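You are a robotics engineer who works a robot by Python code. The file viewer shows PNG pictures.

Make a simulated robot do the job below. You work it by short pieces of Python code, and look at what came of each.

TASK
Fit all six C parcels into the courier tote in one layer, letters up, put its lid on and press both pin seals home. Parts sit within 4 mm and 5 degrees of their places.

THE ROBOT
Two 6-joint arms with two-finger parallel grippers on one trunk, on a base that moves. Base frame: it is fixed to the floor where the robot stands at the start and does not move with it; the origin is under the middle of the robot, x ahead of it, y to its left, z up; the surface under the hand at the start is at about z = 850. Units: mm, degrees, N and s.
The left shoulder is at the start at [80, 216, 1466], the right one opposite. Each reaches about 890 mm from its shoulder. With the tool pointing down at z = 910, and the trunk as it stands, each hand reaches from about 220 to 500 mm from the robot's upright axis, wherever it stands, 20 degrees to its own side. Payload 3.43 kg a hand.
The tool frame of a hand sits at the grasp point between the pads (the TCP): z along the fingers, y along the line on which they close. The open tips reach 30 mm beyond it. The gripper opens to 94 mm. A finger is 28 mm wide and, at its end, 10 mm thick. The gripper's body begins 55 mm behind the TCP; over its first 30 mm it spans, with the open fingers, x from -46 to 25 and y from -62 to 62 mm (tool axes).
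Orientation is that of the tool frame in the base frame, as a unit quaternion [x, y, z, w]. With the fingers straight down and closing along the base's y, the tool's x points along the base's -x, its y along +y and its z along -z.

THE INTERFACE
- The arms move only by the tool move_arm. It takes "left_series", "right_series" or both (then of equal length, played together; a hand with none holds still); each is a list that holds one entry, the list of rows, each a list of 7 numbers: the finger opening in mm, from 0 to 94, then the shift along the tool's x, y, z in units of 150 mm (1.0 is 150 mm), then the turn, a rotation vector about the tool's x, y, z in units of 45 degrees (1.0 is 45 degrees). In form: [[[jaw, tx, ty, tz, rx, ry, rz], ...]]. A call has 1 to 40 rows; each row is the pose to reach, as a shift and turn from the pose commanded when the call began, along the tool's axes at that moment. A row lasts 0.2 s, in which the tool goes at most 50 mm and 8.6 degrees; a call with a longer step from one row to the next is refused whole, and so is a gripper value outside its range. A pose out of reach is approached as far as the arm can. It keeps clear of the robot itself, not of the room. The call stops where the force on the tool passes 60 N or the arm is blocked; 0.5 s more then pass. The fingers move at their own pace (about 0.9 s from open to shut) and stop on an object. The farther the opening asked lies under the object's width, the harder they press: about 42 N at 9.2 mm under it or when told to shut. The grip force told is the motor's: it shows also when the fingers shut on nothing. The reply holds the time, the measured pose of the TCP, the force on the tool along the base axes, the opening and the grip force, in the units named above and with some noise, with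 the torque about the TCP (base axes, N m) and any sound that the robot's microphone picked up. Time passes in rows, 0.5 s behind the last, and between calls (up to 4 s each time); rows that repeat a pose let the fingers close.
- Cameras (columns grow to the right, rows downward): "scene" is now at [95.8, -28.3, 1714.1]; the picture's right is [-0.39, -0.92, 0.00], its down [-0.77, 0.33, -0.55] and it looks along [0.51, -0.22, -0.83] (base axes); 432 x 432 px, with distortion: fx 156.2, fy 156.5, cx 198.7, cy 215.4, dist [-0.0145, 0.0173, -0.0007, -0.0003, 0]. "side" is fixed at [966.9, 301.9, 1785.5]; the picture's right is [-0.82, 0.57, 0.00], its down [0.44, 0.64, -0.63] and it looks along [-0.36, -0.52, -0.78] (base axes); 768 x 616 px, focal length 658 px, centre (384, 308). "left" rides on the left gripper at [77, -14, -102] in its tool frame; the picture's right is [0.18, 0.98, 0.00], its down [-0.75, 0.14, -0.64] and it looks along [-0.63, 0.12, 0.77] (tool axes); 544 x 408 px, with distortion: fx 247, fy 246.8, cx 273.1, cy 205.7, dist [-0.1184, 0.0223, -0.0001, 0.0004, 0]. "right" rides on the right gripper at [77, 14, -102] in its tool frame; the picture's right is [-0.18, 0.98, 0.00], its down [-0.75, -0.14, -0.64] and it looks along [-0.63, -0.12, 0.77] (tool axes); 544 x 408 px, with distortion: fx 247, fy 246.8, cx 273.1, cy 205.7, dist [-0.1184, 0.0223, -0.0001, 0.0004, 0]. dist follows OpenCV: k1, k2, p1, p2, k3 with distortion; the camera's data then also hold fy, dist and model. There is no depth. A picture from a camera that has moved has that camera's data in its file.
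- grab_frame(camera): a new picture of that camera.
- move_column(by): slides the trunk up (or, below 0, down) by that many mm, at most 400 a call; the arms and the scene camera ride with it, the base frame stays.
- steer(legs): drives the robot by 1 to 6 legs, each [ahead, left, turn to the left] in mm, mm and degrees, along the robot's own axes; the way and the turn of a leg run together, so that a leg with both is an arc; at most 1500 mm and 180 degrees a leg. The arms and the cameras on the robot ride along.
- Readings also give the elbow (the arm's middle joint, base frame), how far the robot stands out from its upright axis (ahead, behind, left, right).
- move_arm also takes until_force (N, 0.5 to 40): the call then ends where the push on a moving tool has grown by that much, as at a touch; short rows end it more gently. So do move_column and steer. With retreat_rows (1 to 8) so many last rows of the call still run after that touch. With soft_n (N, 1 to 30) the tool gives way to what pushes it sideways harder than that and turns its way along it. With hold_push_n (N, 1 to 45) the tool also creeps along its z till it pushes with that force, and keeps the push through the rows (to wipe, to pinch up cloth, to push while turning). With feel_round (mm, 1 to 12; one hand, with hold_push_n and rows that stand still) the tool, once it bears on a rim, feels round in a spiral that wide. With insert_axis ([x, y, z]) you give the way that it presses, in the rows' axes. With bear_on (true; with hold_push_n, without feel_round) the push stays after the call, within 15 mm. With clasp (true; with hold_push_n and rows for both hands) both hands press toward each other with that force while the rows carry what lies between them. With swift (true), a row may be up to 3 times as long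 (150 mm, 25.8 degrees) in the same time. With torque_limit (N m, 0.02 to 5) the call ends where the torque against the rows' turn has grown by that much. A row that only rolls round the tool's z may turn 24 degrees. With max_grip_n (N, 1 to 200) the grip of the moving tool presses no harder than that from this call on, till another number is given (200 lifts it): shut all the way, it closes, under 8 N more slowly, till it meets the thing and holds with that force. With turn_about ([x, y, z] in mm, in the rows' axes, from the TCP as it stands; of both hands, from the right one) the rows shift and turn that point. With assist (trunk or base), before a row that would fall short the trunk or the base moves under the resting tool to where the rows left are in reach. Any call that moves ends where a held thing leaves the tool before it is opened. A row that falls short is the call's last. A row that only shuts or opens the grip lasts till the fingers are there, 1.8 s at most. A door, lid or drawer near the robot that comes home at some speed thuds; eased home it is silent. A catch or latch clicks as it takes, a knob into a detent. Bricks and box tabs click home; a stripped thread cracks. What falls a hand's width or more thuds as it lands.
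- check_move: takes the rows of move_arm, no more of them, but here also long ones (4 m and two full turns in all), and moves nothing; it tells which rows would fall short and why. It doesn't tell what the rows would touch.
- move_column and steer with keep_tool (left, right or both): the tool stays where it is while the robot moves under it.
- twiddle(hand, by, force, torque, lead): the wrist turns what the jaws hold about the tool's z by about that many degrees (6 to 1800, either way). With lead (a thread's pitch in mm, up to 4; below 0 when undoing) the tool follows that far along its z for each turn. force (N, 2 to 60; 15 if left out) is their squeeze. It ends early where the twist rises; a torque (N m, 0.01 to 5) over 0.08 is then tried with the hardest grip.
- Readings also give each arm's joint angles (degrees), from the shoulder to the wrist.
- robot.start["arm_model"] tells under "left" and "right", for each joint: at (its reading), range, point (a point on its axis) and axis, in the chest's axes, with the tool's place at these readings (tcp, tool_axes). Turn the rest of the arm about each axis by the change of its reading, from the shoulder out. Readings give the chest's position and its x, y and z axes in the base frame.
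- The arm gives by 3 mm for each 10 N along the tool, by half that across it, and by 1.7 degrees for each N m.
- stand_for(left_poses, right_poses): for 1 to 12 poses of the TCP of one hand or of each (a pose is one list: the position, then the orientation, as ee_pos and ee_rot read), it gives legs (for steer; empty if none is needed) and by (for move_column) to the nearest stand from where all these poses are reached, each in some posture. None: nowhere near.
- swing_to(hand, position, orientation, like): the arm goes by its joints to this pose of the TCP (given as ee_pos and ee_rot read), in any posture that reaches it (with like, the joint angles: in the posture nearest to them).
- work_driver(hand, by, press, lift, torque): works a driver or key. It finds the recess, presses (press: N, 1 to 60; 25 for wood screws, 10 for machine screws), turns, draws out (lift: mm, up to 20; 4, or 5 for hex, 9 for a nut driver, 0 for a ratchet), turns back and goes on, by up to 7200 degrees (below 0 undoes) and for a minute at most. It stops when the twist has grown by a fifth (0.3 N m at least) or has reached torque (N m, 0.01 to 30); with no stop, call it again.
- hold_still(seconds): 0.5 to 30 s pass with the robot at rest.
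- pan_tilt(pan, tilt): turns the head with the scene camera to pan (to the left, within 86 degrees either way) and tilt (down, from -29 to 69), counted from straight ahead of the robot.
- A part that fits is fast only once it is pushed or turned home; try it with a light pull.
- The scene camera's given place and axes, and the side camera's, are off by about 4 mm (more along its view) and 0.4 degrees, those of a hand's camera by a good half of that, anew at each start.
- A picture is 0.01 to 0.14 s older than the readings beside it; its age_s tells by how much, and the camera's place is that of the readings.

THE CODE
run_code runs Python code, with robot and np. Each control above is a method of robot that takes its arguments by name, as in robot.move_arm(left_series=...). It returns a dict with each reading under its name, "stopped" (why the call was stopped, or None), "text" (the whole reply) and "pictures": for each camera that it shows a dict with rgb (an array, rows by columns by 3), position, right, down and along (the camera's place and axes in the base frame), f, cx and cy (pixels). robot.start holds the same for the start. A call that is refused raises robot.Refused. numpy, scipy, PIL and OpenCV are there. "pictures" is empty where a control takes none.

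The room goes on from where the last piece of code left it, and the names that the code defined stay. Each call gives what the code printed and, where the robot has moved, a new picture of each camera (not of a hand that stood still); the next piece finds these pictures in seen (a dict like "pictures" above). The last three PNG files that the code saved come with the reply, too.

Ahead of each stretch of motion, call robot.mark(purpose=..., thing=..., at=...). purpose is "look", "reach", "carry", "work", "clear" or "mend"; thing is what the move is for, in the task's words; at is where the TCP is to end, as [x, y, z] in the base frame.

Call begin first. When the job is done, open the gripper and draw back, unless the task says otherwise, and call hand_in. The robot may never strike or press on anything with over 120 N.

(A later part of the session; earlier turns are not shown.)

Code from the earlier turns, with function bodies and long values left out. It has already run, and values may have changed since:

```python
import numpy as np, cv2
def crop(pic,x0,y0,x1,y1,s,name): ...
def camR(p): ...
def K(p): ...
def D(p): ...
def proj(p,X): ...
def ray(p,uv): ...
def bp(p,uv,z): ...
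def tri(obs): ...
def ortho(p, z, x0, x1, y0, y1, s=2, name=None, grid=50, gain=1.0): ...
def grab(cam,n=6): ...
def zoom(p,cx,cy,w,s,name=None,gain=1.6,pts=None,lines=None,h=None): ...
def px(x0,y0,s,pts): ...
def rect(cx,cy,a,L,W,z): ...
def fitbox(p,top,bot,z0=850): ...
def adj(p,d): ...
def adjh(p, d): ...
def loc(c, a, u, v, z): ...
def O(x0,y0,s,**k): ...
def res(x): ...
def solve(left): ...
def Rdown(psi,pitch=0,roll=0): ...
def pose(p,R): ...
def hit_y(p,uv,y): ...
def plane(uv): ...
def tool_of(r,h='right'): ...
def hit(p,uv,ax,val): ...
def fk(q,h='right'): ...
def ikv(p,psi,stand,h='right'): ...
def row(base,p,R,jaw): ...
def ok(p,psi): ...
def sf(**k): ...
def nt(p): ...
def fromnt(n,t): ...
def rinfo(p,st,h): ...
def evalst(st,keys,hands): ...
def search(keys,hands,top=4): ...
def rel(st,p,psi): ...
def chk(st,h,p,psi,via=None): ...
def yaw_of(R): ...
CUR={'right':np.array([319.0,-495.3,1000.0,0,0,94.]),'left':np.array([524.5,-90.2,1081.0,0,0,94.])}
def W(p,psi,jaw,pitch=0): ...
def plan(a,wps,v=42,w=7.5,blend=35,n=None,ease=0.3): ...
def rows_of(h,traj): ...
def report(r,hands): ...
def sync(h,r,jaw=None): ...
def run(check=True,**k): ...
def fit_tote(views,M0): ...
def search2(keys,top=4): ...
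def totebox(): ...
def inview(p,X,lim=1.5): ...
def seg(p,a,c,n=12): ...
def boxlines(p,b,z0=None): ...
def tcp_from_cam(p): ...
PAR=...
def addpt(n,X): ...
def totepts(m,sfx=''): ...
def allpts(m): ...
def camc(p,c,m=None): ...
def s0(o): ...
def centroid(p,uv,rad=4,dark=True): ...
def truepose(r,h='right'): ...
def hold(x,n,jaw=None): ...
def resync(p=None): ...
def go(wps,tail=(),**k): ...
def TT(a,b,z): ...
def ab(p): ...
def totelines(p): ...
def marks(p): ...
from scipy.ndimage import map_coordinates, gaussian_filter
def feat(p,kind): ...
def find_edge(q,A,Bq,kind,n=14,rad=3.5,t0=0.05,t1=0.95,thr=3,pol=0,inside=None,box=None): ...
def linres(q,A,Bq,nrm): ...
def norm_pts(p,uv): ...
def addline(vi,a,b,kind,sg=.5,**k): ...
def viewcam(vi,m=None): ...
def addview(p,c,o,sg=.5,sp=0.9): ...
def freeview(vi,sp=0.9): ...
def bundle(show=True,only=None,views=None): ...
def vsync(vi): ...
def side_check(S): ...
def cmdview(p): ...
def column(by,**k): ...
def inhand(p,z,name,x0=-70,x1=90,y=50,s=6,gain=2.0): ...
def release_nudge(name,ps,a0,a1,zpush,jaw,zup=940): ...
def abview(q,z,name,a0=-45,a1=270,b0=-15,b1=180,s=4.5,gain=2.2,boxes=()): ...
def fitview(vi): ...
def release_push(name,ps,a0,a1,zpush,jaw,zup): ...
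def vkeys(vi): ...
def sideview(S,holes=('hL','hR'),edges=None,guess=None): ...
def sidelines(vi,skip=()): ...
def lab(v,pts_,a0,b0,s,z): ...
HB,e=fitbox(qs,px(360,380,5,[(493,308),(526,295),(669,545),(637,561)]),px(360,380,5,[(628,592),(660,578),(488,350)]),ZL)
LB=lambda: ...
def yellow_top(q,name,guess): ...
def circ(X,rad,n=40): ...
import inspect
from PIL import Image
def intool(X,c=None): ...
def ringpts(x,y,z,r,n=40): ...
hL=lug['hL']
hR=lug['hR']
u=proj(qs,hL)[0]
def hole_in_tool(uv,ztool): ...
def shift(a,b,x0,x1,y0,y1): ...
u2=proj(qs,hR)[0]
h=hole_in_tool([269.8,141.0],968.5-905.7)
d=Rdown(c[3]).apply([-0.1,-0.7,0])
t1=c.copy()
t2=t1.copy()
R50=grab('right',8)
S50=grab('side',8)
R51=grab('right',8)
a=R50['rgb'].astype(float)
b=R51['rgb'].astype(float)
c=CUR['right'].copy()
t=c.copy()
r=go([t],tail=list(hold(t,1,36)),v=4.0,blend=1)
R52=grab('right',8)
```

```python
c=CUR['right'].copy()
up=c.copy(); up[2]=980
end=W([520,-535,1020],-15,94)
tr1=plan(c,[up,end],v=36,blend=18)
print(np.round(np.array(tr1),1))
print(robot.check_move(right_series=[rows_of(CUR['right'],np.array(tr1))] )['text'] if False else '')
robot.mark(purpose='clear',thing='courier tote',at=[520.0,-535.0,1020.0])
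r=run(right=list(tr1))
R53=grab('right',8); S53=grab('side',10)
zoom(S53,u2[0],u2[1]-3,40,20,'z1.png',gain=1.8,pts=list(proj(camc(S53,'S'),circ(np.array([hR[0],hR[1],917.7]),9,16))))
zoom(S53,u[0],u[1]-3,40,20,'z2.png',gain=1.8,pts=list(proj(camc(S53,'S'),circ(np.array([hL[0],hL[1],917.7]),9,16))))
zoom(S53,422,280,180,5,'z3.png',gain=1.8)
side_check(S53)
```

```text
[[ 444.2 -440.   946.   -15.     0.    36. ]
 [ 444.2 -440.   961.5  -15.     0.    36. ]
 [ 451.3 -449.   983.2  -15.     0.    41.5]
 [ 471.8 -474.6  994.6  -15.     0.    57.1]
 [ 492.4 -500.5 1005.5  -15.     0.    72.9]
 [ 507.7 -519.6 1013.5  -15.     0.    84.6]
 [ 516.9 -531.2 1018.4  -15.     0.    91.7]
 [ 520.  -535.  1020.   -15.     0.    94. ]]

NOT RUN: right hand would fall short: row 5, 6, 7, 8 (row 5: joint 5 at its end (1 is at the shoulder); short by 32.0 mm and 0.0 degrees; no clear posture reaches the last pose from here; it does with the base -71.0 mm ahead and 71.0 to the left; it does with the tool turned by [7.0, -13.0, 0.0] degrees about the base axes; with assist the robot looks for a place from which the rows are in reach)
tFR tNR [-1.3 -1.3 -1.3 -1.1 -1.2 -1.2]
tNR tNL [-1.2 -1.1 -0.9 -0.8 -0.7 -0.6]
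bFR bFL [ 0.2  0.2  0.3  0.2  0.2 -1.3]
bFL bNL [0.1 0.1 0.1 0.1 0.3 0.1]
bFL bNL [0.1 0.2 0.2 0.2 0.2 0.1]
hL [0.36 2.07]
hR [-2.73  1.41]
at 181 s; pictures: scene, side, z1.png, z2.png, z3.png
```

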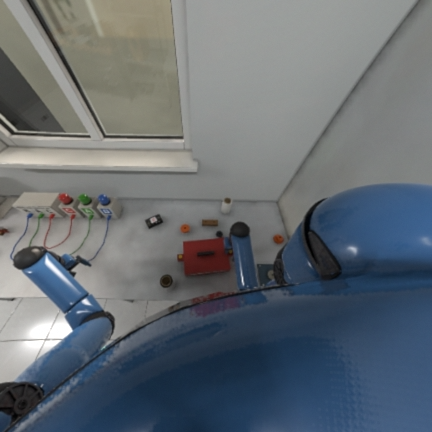

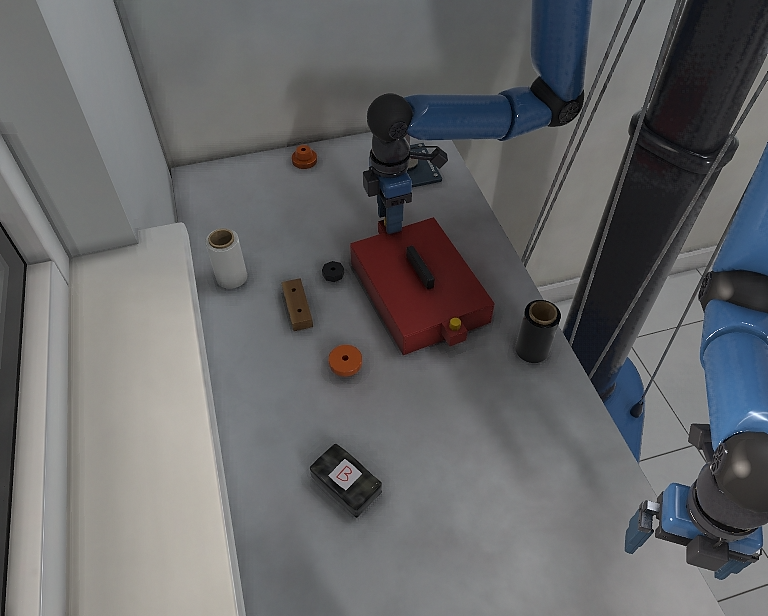

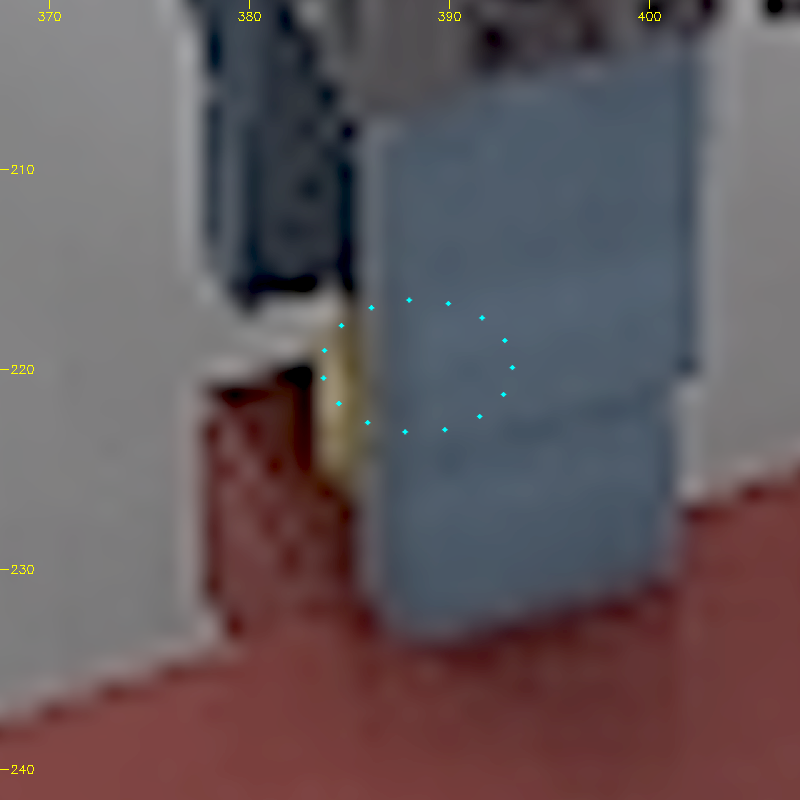

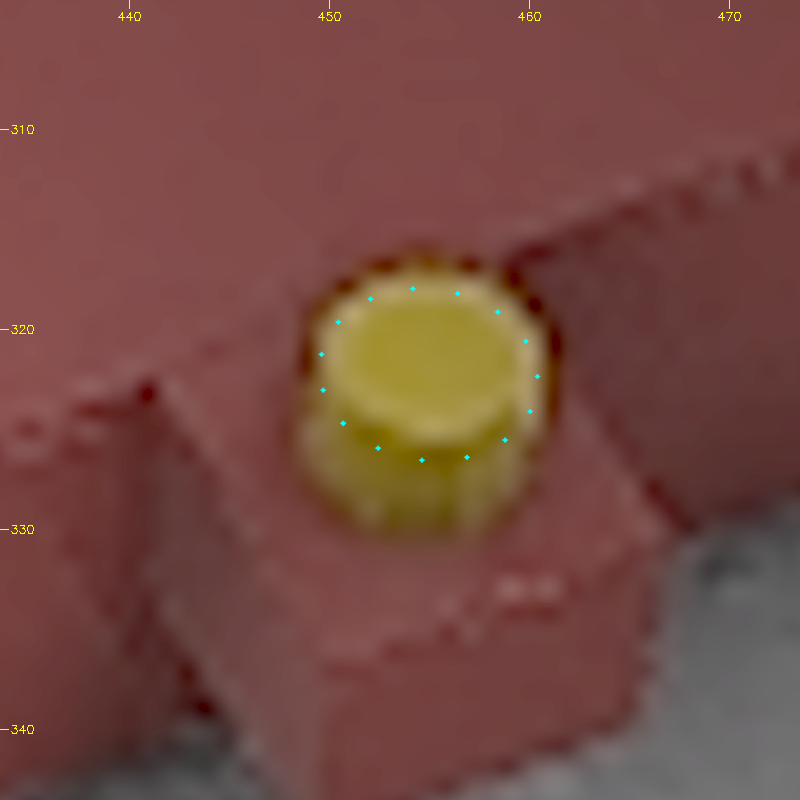

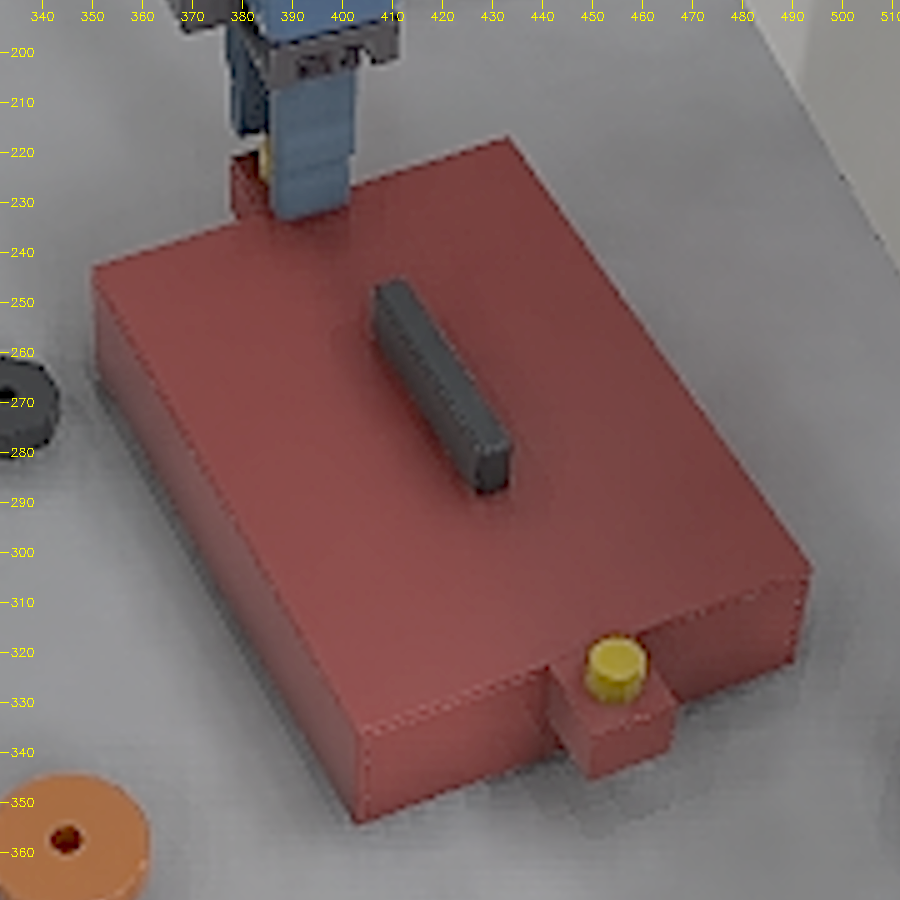

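```python
c=CUR['right'].copy()
up=c.copy(); up[2]=982
end=W([515,-570,990],-15,94)
tr1=plan(c,[up,end],v=36,blend=16)
print(np.round(np.array(tr1),1))
robot.mark(purpose='clear',thing='courier tote',at=[515.0,-570.0,990.0])
r=run(right=list(tr1))
R53=grab('right',8); S53=grab('side',10)
zoom(S53,u2[0],u2[1]-3,40,20,'z1.png',gain=1.8,pts=list(proj(camc(S53,'S'),circ(np.array([hR[0],hR[1],917.7]),9,16))))
zoom(S53,422,280,180,5,'z3.png',gain=1.8)
Image.fromarray(np.clip(R53['rgb'].astype(float)*1.6,0,255).astype(np.uint8)).resize((1088,816),Image.BICUBIC).save('r53.png')
side_check(S53)
```

```text
[[ 444.2 -440.   947.   -15.     0.    36. ]
 [ 444.2 -440.   965.7  -15.     0.    36. ]
 [ 453.9 -457.9  983.1  -15.     0.    44. ]
 [ 471.1 -489.4  985.   -15.     0.    58. ]
 [ 488.3 -521.   987.   -15.     0.    72.1]
 [ 503.1 -548.2  988.7  -15.     0.    84.3]
 [ 512.  -564.6  989.7  -15.     0.    91.6]
 [ 515.  -570.   990.   -15.     0.    94. ]]
right t 182.6 pos [ 514.1 -569.1  992.6] yaw -15.1 tilt [-0.5  0.1] err [-0.9  0.9  2.6] F [0.0, -0.1, 0.2] gap 94.2 grip 0.1
stopped: None | chest [106.2, -177.6, 1462.7] []
tFR tNR [-1.3 -1.4 -1.3 -1.2 -1.2 -1.3]
tNR tNL [-1.2 -1.1 -0.9 -0.8 -0.7 -0.5]
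bFR bFL [ 0.1  0.1  0.3  0.2  0.3 -2.2]
bFL bNL [0.1 0.1 0.1 0.2 0.3 0.1]
bFL bNL [0.2 0.1 0.2 0.2 0.2 0.1]
hL [0.3 2.1]
hR [-0.54  1.99]
at 183 s; pictures: scene, right, side, z1.png, z3.png, r53.png
```

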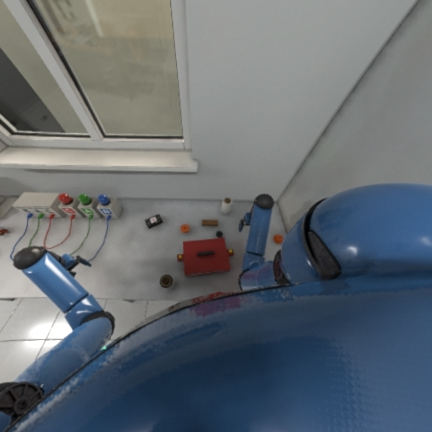

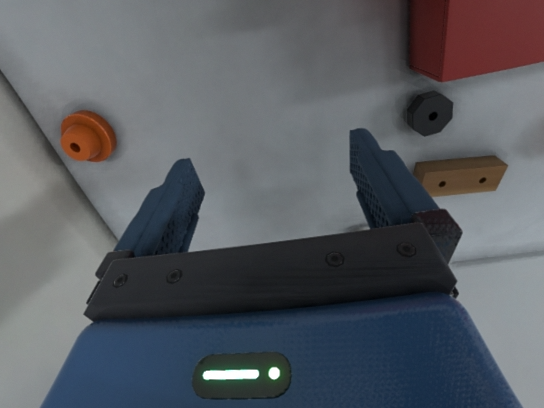

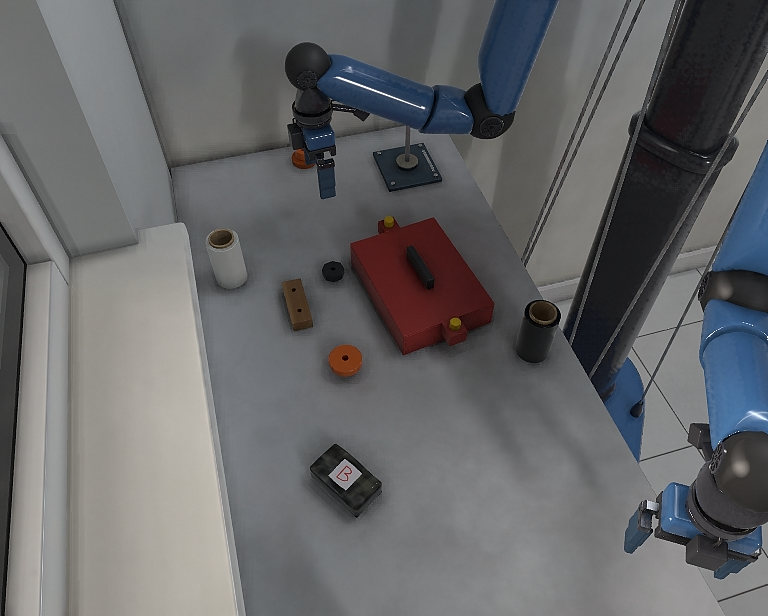

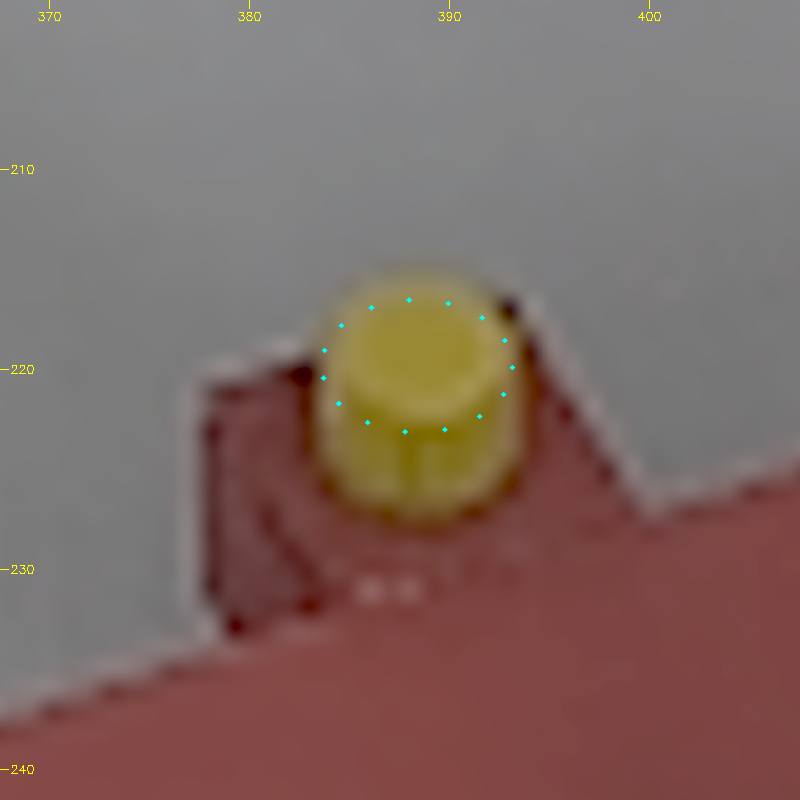

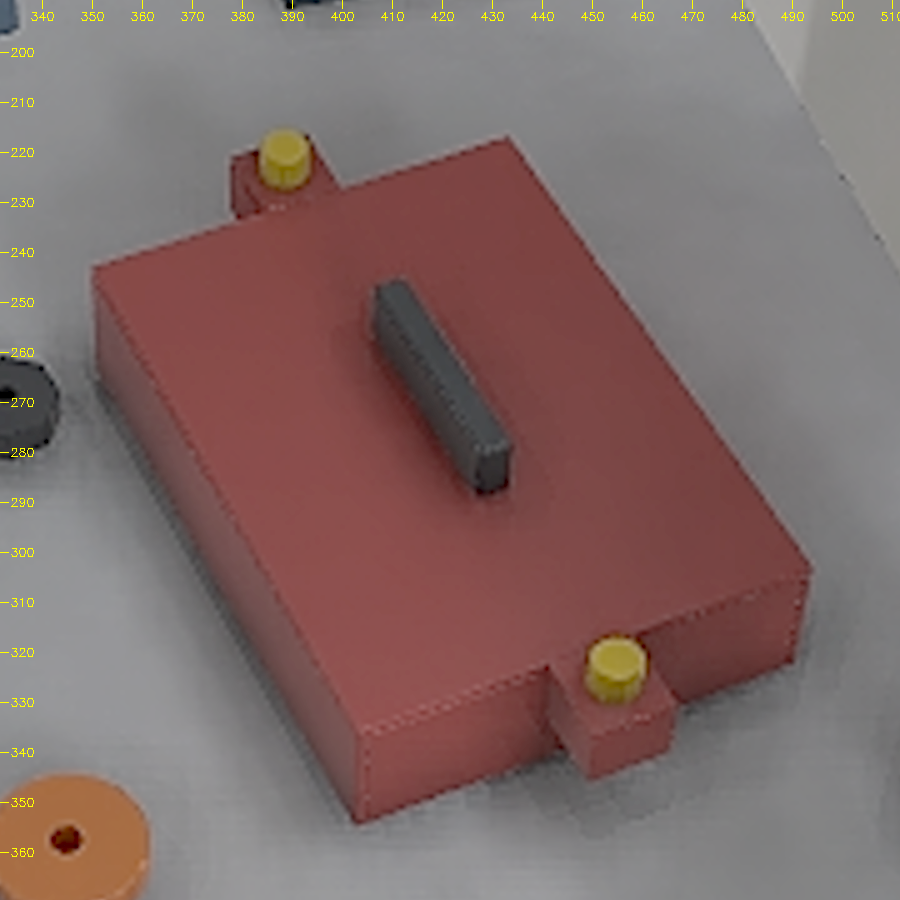

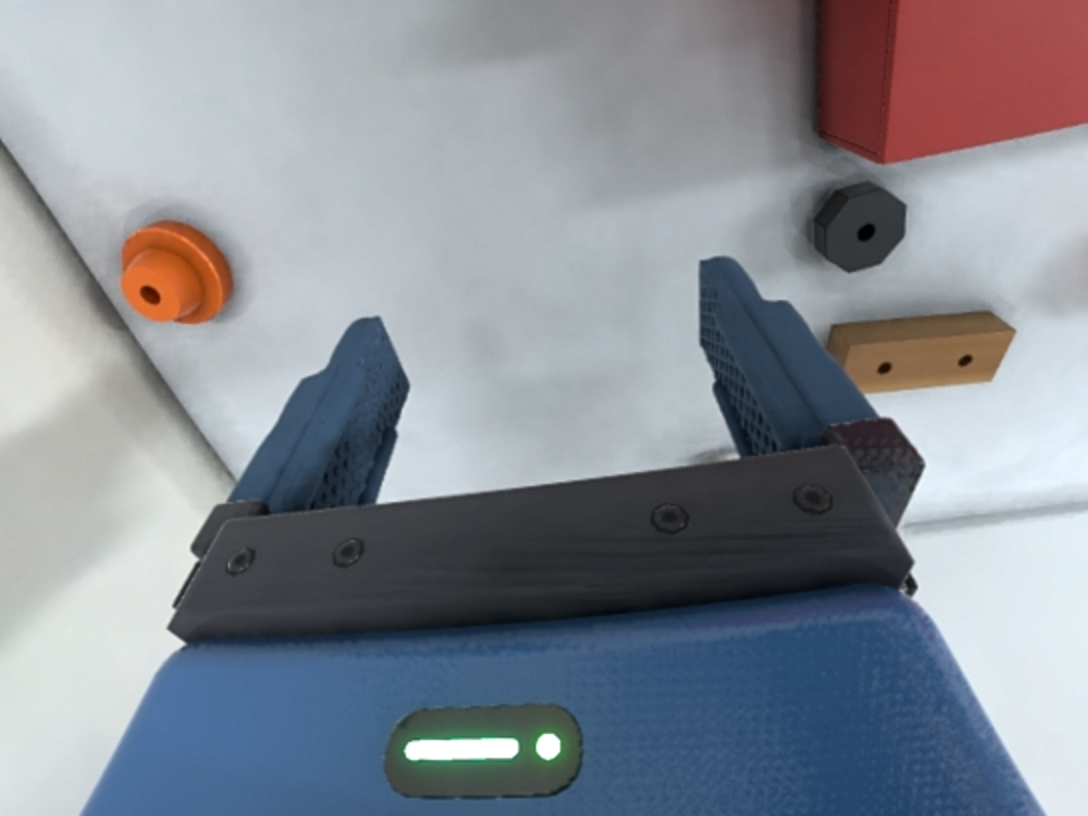

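```python
S0=robot.start['pictures']['side']
A=np.clip(S0['rgb'].astype(float)*1.4,0,255).astype(np.uint8); B=np.clip(S53['rgb'].astype(float)*1.4,0,255).astype(np.uint8)
crop=lambda I: Image.fromarray(I[90:560,170:620]).resize((900,940),Image.BICUBIC)
crop(A).save('a0.png'); crop(B).save('a1.png')
q0=camc(S0,'S')
Pn=allpts(PAR)
names=['tFL','tFR','tNL','tNR','hL','hR']
zoom(S0,410,265,200,5,'z1.png',gain=1.8,pts=[proj(q0,Pn[k])[0] for k in names if k in Pn])
print({k:(Pn[k].round(1),proj(q0,Pn[k])[0].round(1)) for k in names if k in Pn})
```

```text
{'tFL': (array([ 575.9, -208.8,  902.8]), array([403.7, 337.3])), 'tFR': (array([ 533.9, -439. ,  902.8]), array([349.9, 244.5])), 'tNL': (array([ 405.9, -177.8,  902.8]), array([494.3, 304.1])), 'tNR': (array([ 364. , -408. ,  902.8]), array([432.8, 218.1])), 'hL': (array([ 493.9, -177. ,  902.8]), array([454.5, 327.5])), 'hR': (array([ 446. , -439.8,  902.8]), array([388.5, 225.5]))}
at 183 s; pictures: a0.png, a1.png, z1.png
```

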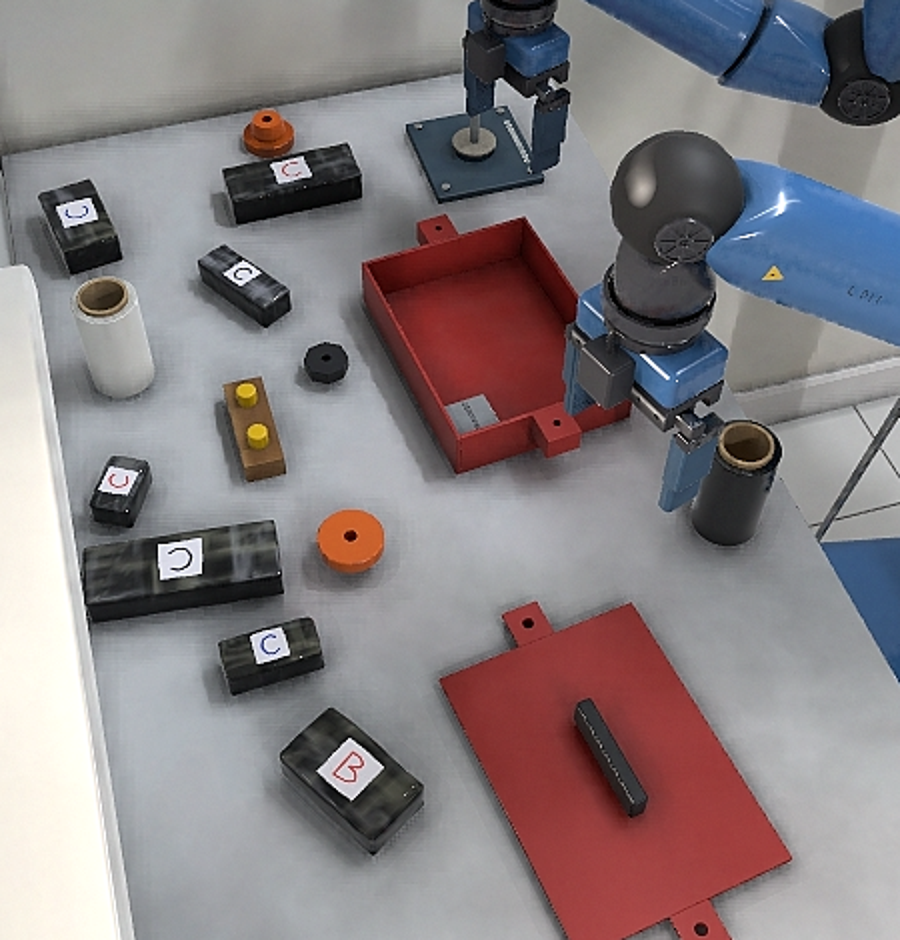

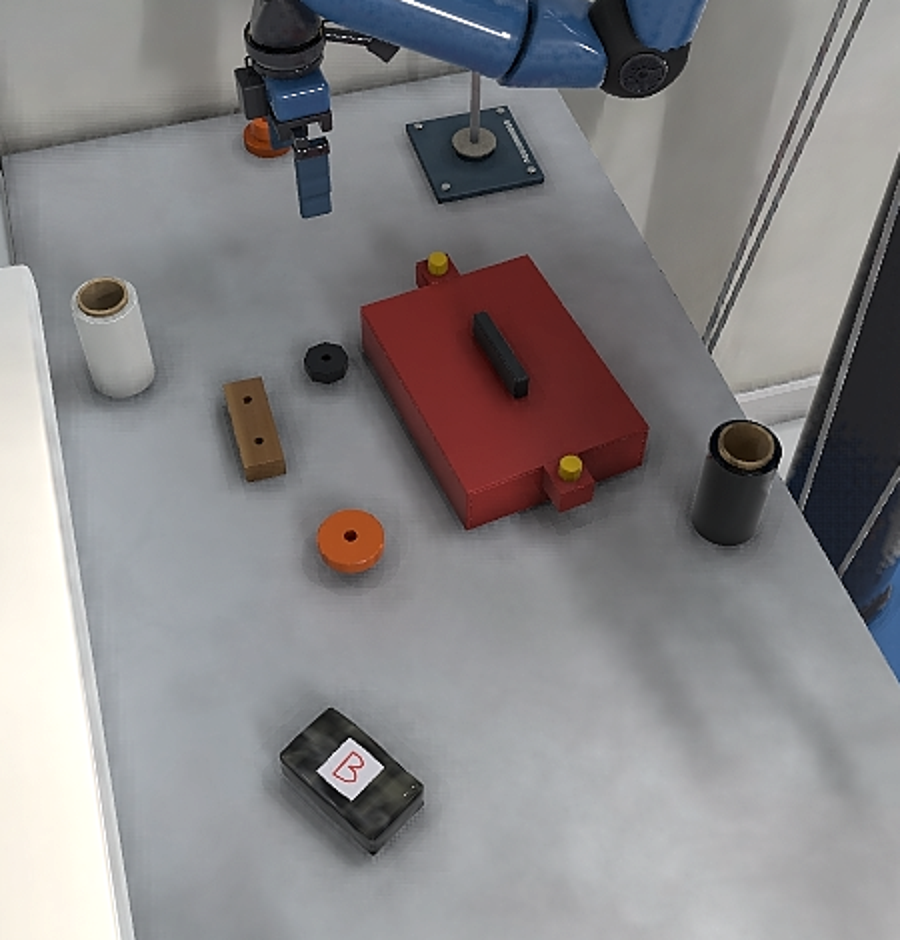

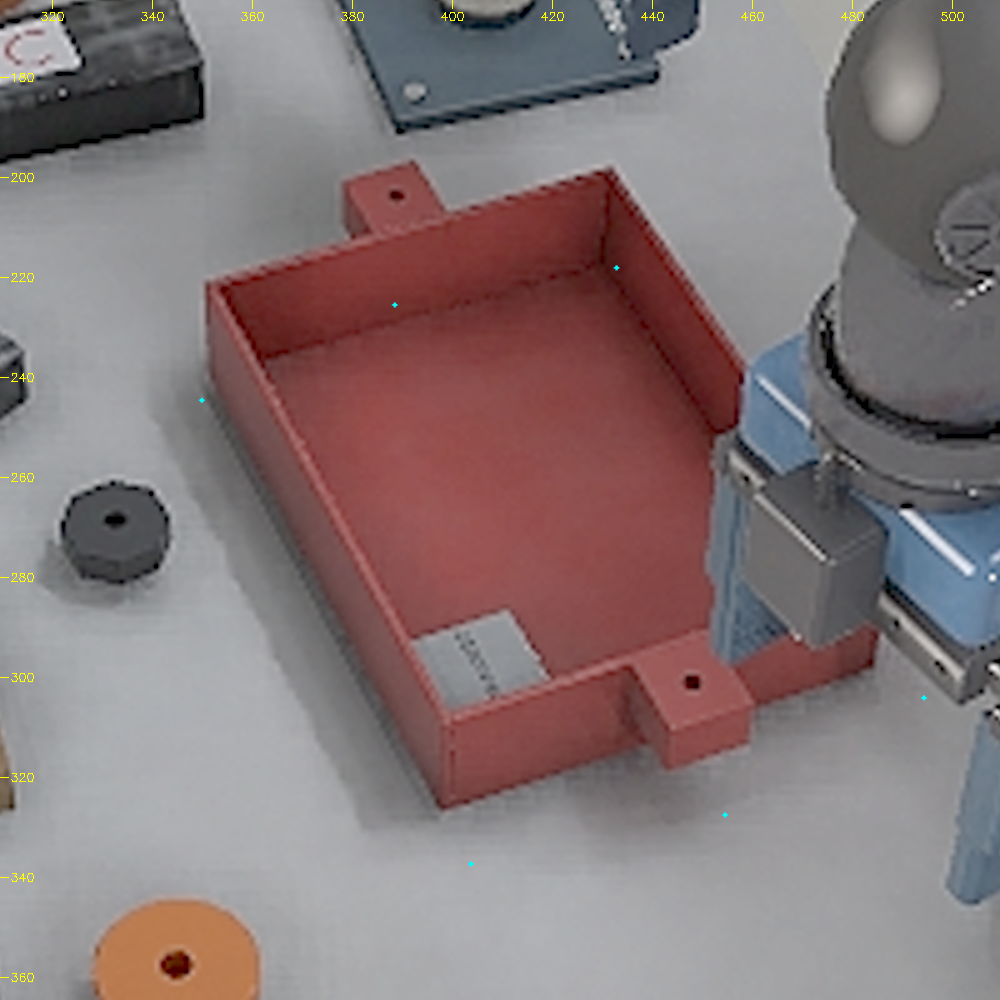

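```python
sL=bp(q0,centroid(S0,[448,301]),902.85); sR=bp(q0,centroid(S0,[388.7,203.7]),902.85)
sL=np.ravel(sL); sR=np.ravel(sR)
print('start holes',sL.round(1),sR.round(1),np.linalg.norm(sL-sR).round(1))
cs=(sL+sR)/2; cn=(hL+hR)/2
print('start centre',cs.round(1),'now',cn.round(1),'shift',(cn-cs).round(1),np.linalg.norm(cn-cs).round(1))
ang=lambda a,b: np.degrees(np.arctan2(-(a-b)[0],(a-b)[1]))
print(ang(sL,sR),ang(hL,hR))
print(ab(cs),ab(cn))
print('handle',HB if 'HB' in globals() else None, LB if 'LB' in globals() else None)
print(CUR)
```

```text
start holes [ 467.4 -228.5  902.8] [ 410.5 -489.8  902.8] 267.5
start centre [ 439.  -359.1  902.8] now [ 470.4 -308.6  902.8] shift [31.4 50.6 -0. ] 59.5
-12.293715244670604 -10.41533948949729
[168.83064027 104.1127726 ] [113.43520338  82.26627863]
handle [614.67911927  28.01499875  79.67289595  86.54598296  10.90222291
  24.65385913] <function <lambda> at 0x7efcb9c3d3a0>
{'right': array([ 515., -570.,  990.,  -15.,    0.,   94.]), 'left': array([524.7       , 286.        , 999.4       ,  38.53718846,
         0.        ,  94.        ])}
at 183 s; pictures: none, as the robot has not moved
```

```python
c=CUR['right'].copy()
hc=np.ravel(TT(113.9,82.9,941.0)); print(hc)
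psi=PAR['ta']-90+0.3
tgt=W(hc,psi,44)
tr1=plan(c,[W([hc[0]+3,hc[1]-20,985],psi+4,46),W([hc[0],hc[1],972],psi,44),tgt],v=36,blend=14)
print(np.round(np.array(tr1),1))
robot.mark(purpose='mend',thing='courier tote',at=[float(x) for x in hc])
r=run(right=list(tr1)+list(hold(tgt,1)))
R54=grab('right',8); S54=grab('side',8)
inhand(R54,941-930.5,'z1.png')
side_check(S54)
```

```text
[ 469.67634878 -308.89726304  941.        ]
[[ 514.3 -566.   989.9  -16.3    0.    93.2]
 [ 512.2 -553.9  989.7  -20.4    0.    90.8]
 [ 508.7 -534.1  989.3  -27.1    0.    86.8]
 [ 504.8 -511.8  988.8  -34.6    0.    82.4]
 [ 500.9 -489.4  988.3  -42.1    0.    78. ]
 [ 496.9 -467.1  987.9  -49.6    0.    73.5]
 [ 493.  -444.8  987.4  -57.1    0.    69.1]
 [ 489.1 -422.5  986.9  -64.6    0.    64.6]
 [ 485.2 -400.2  986.5  -72.1    0.    60.2]
 [ 481.3 -377.8  986.   -79.6    0.    55.7]
 [ 477.4 -355.5  985.6  -87.1    0.    51.3]
 [ 473.4 -332.6  984.1  -94.6    0.    46.9]
 [ 469.9 -310.1  966.8  -99.8    0.    44.1]
 [ 469.7 -308.9  947.5 -100.     0.    44. ]
 [ 469.7 -308.9  941.  -100.     0.    44. ]]
right t 186.2 pos [ 468.2 -305.7  943.5] yaw -100.3 tilt [-0.  -0.2] err [-1.5  3.2  2.5] F [-0.8, 0.1, 0.3] gap 44.0 grip 0.0
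stopped: None | chest [106.1, -177.2, 1462.7] []
tNR tNL [-0.9 -0.8 -0.7 -0.6]
bFR bFL [ 0.1  0.3  0.2  0.2  0.2 -0.4]
bFL bNL [0.1 0.1 0.1 0.1 0.3 0. ]
bFL bNL [0.2 0.1 0.1 0.2 0.2 0.1]
hL [0.3  2.12]
hR [0.65 1.89]
at 186 s; pictures: scene, right, side, z1.png
```

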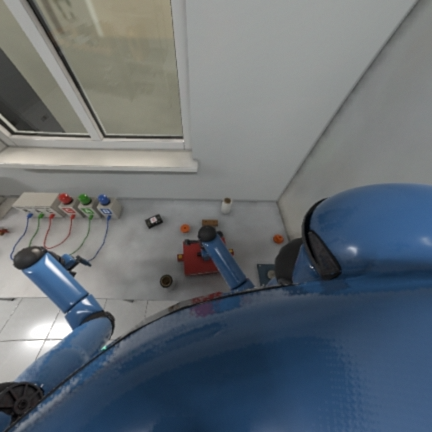

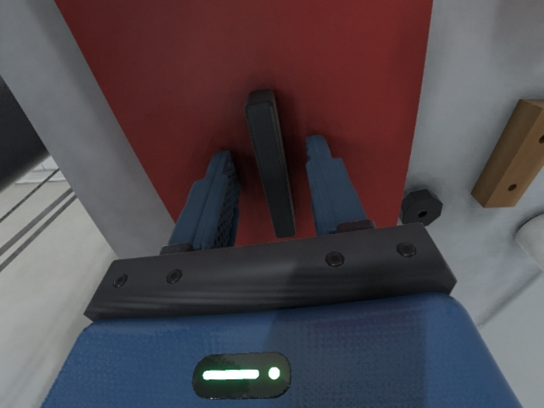

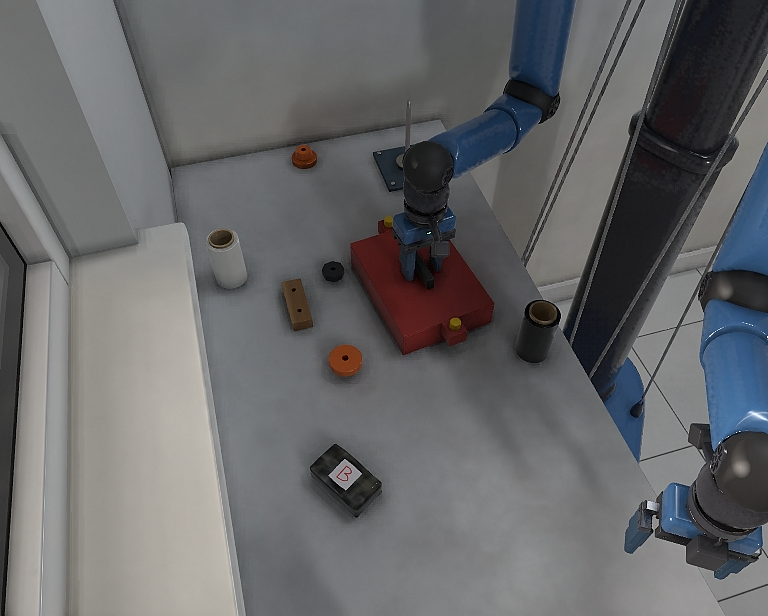

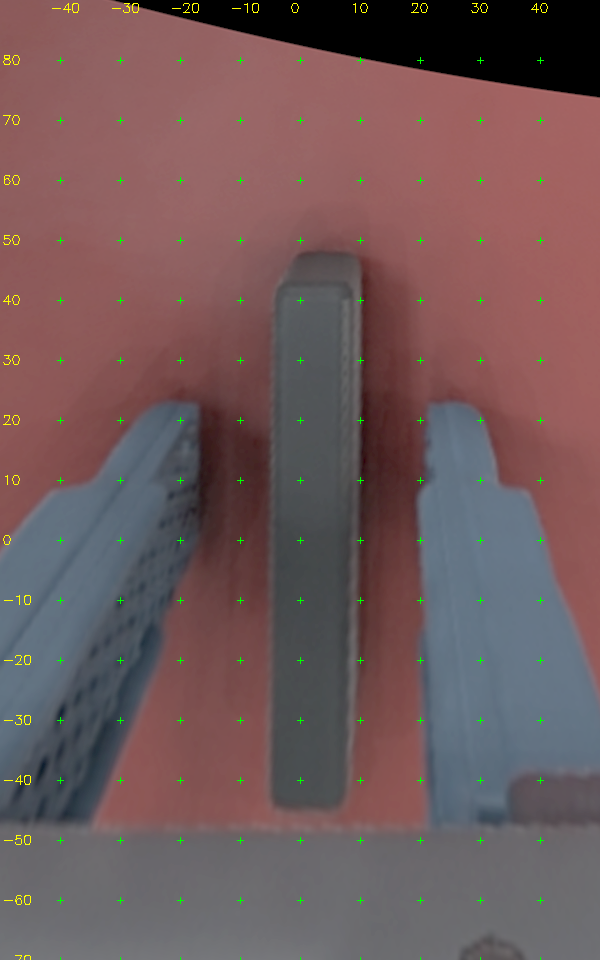

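```python
c=CUR['right'].copy()
t=c.copy(); t[:2]+=np.array([-15.0,-26.5]); t[5]=0
robot.mark(purpose='mend',thing='courier tote',at=[float(x) for x in t[:3]])
r=go([],tail=hold(c,1,0),max_grip_n=30)
if r and r['right_finger_gap']>8:
    r=go([t],v=5,blend=2,until_force=15)
R55=grab('right',8); S55=grab('side',8)
zoom(S55,422,272,180,5,'z1.png',gain=1.8)
```

```text
right t 188.2 pos [ 468.7 -306.7  942. ] yaw -100.4 tilt [0. 0.] err [-1.   2.2  1. ] F [2.1, -1.3, -0.5] gap 13.7 grip 26.4
stopped: None | chest [106.6, -177.2, 1462.7] ['left_mean force: [-0.09, -0.15, -0.15]', 'right_mean force: [0.44, 0.18, 0.26]']
right t 190.4 pos [ 456.9 -331.7  942.7] yaw -100.3 tilt [0.1 0.1] err [2.2 3.7 1.7] F [3.6, 6.5, 0.6] gap 13.7 grip 26.8
stopped: None | chest [108.1, -177.3, 1462.9] []
at 190 s; pictures: scene, right, side, z1.png
```

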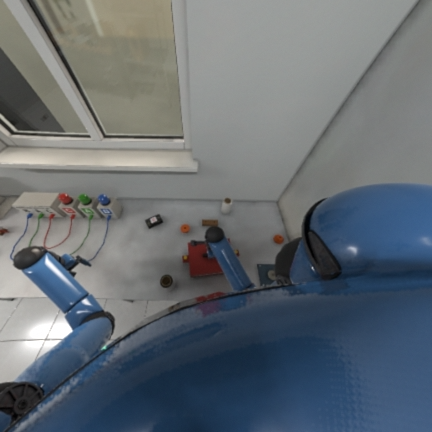

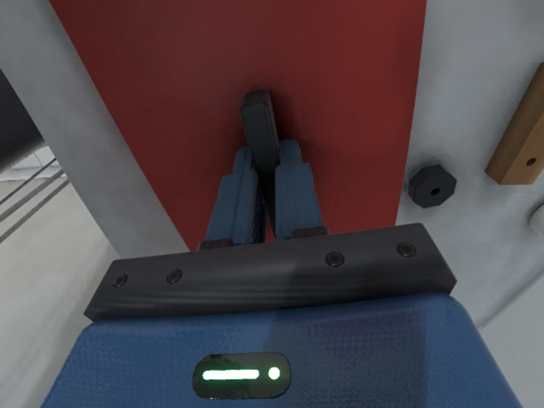

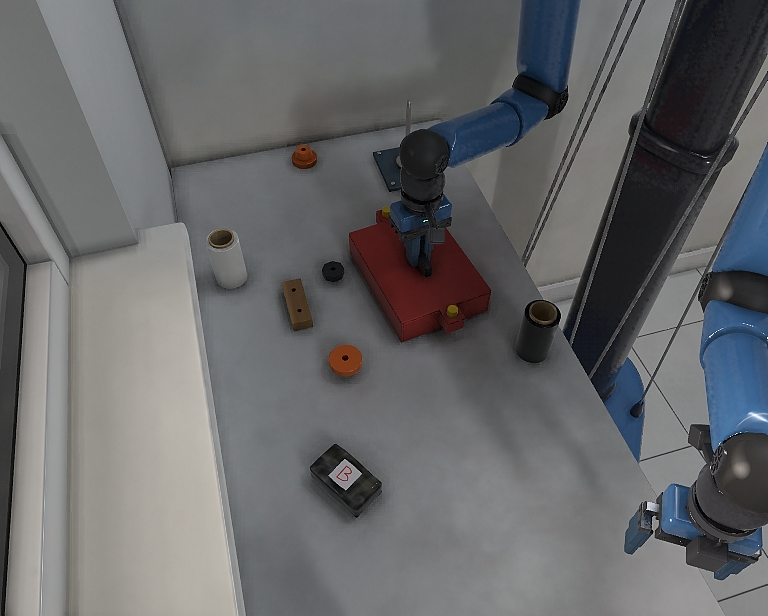

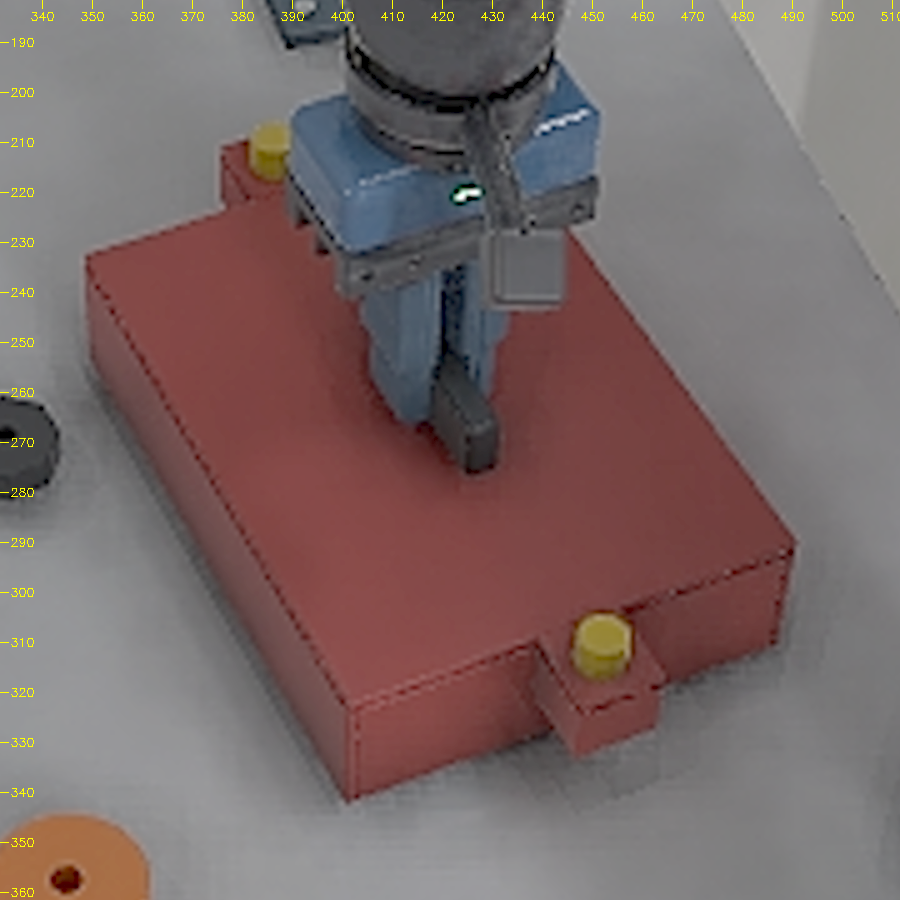

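```python
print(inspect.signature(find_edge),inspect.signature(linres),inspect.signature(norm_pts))
def edge_offsets(S,shift3):
    q=camc(S,'S'); out={}
    Pn=allpts(PAR)
    def line(a,b,z,axis,t0,t1):
        A=Pn[a].copy()+shift3; B=Pn[b].copy()+shift3; A[2]=z; B[2]=z
        n=np.ravel(TT(1,0,0)-TT(0,0,0)) if axis=='a' else np.ravel(TT(0,1,0)-TT(0,0,0))
        ds=np.arange(-7,7.01,0.1); ts=np.linspace(t0,t1,40)
        X=A[None,None]+ts[None,:,None]*(B-A)[None,None]+ds[:,None,None]*n[None,None]
        uv=proj(q,X.reshape(-1,3))
        img=S['rgb'].astype(float)
        prof=np.stack([map_coordinates(img[...,k],[uv[:,1],uv[:,0]],order=1).reshape(len(ds),len(ts)).mean(1) for k in range(3)],1)
        f=(prof[:,0]-prof[:,1])/(prof[:,0]+prof[:,1])
        g=np.abs(np.gradient(gaussian_filter(f,3)))
        w=np.clip(g-0.5*g.max(),0,None)
        return round(float((ds*w).sum()/w.sum()),2)
    out['lid right (a)']=line('tFR','tNR',905.7,'a',0.05,0.3)
    out['lid near (b)']=line('tNR','tNL',905.7,'b',0.6,0.95)
    out['tote left bottom (a)']=line('tFL','tNL',852.4,'a',0.05,0.3)
    out['tote left bottom2 (a)']=line('tFL','tNL',852.4,'a',0.75,0.95)
    out['tote far bottom L (b)']=line('tFR','tFL',852.4,'b',0.6,0.95)
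    out['tote far bottom R (b)']=line('tFR','tFL',852.4,'b',0.1,0.4)
    return out
print(edge_offsets(S53,np.zeros(3)))
sh=np.array([-11.8,-24.0,0]); print(ab(np.ravel(TT(0,0,0))+sh))
print(edge_offsets(S55,sh))
```

```text
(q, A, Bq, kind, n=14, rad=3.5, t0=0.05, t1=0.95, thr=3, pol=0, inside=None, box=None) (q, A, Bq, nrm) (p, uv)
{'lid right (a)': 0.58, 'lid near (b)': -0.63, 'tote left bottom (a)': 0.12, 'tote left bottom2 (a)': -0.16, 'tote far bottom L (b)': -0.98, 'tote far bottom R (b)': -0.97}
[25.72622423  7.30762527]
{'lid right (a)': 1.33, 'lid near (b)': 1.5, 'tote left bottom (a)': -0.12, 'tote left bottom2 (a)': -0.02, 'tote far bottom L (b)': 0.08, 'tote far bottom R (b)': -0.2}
at 190 s; pictures: none, as the robot has not moved
```

```python
c=CUR['right'].copy()
t=c.copy(); t[:2]+=np.array([1.8,2.0])
robot.mark(purpose='clear',thing='courier tote',at=[float(x) for x in t[:3]])
r=go([],tail=list(hold(t,2,0))+list(hold(t,1,50)))
S56=grab('side',8)
print(edge_offsets(S56,sh))
```

```text
right t 191.7 pos [ 455.4 -333.6  942.3] yaw -100.3 tilt [0.1 0.1] err [-1.1 -0.2  1.3] F [-0.3, 0.4, 0.0] gap 49.3 grip 0.1
stopped: None | chest [107.1, -177.8, 1463.0] ['left_mean force: [0.02, 0.24, -0.06]', 'right_mean force: [0.32, 0.91, 1.34]']
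{'lid right (a)': 0.93, 'lid near (b)': 1.16, 'tote left bottom (a)': -0.04, 'tote left bottom2 (a)': 0.14, 'tote far bottom L (b)': 0.02, 'tote far bottom R (b)': -0.12}
at 192 s; pictures: scene, right, side
```

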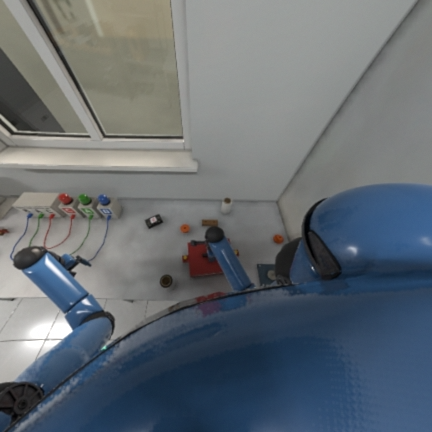

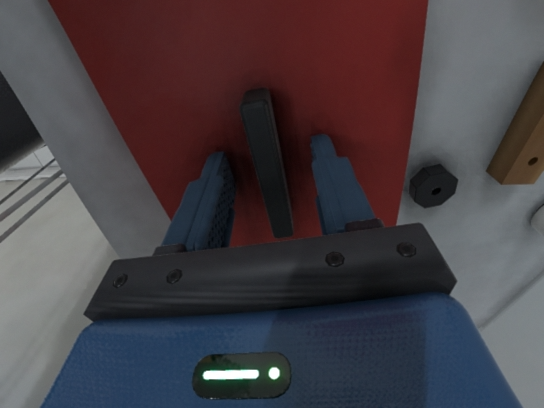

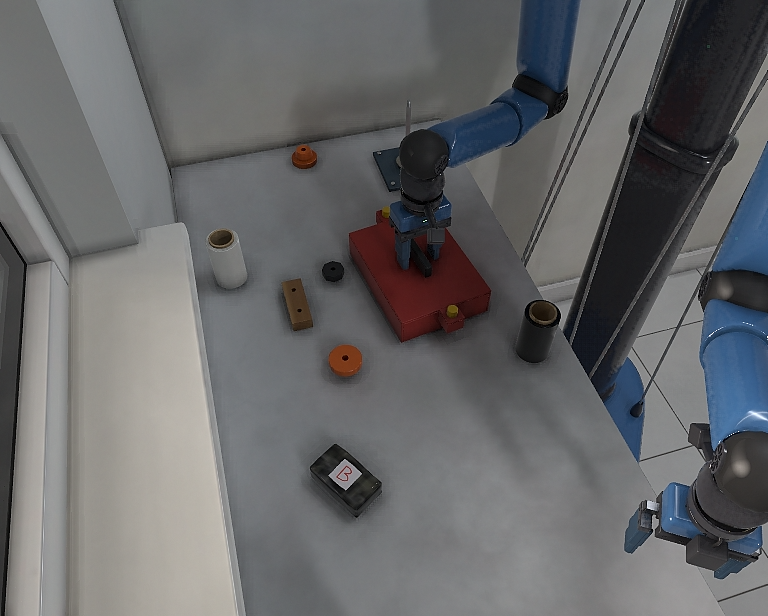

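```python
c=CUR['right'].copy()
up=c.copy(); up[2]=984
end=W([600,-450,990],c[3],94)
tr1=plan(c,[up,end],v=36,blend=14)
robot.mark(purpose='clear',thing='courier tote',at=[600.0,-450.0,990.0])
r=run(right=list(tr1))
R57=grab('right',8); S57=grab('side',10)
print(edge_offsets(S57,sh))
qs=camc(S57,'S')
uL=proj(qs,hL+sh)[0]; uR=proj(qs,hR+sh)[0]
zoom(S57,uL[0],uL[1]-3,40,12,'za.png',gain=1.8,pts=list(proj(qs,circ(np.r_[(hL+sh)[:2],917.7],9,16))))
zoom(S57,uR[0],uR[1]-3,40,12,'zb.png',gain=1.8,pts=list(proj(qs,circ(np.r_[(hR+sh)[:2],917.7],9,16))))
zoom(S57,420,270,180,5,'z3.png',gain=1.8)
print('tote from start',np.linalg.norm((cn+sh-cs)[:2]).round(1))
```

```text
right t 194.0 pos [ 598.3 -449.7  989.9] yaw -100.3 tilt [0. 0.] err [-1.7  0.3 -0.1] F [0.2, 0.0, 0.5] gap 92.9 grip 0.1
stopped: None | chest [107.0, -177.8, 1463.0] []
{'lid right (a)': 0.98, 'lid near (b)': 1.17, 'tote left bottom (a)': -0.01, 'tote left bottom2 (a)': 0.08, 'tote far bottom L (b)': -0.03, 'tote far bottom R (b)': -0.34}
tote from start 33.0
at 194 s; pictures: scene, right, side, za.png, zb.png, z3.png
```

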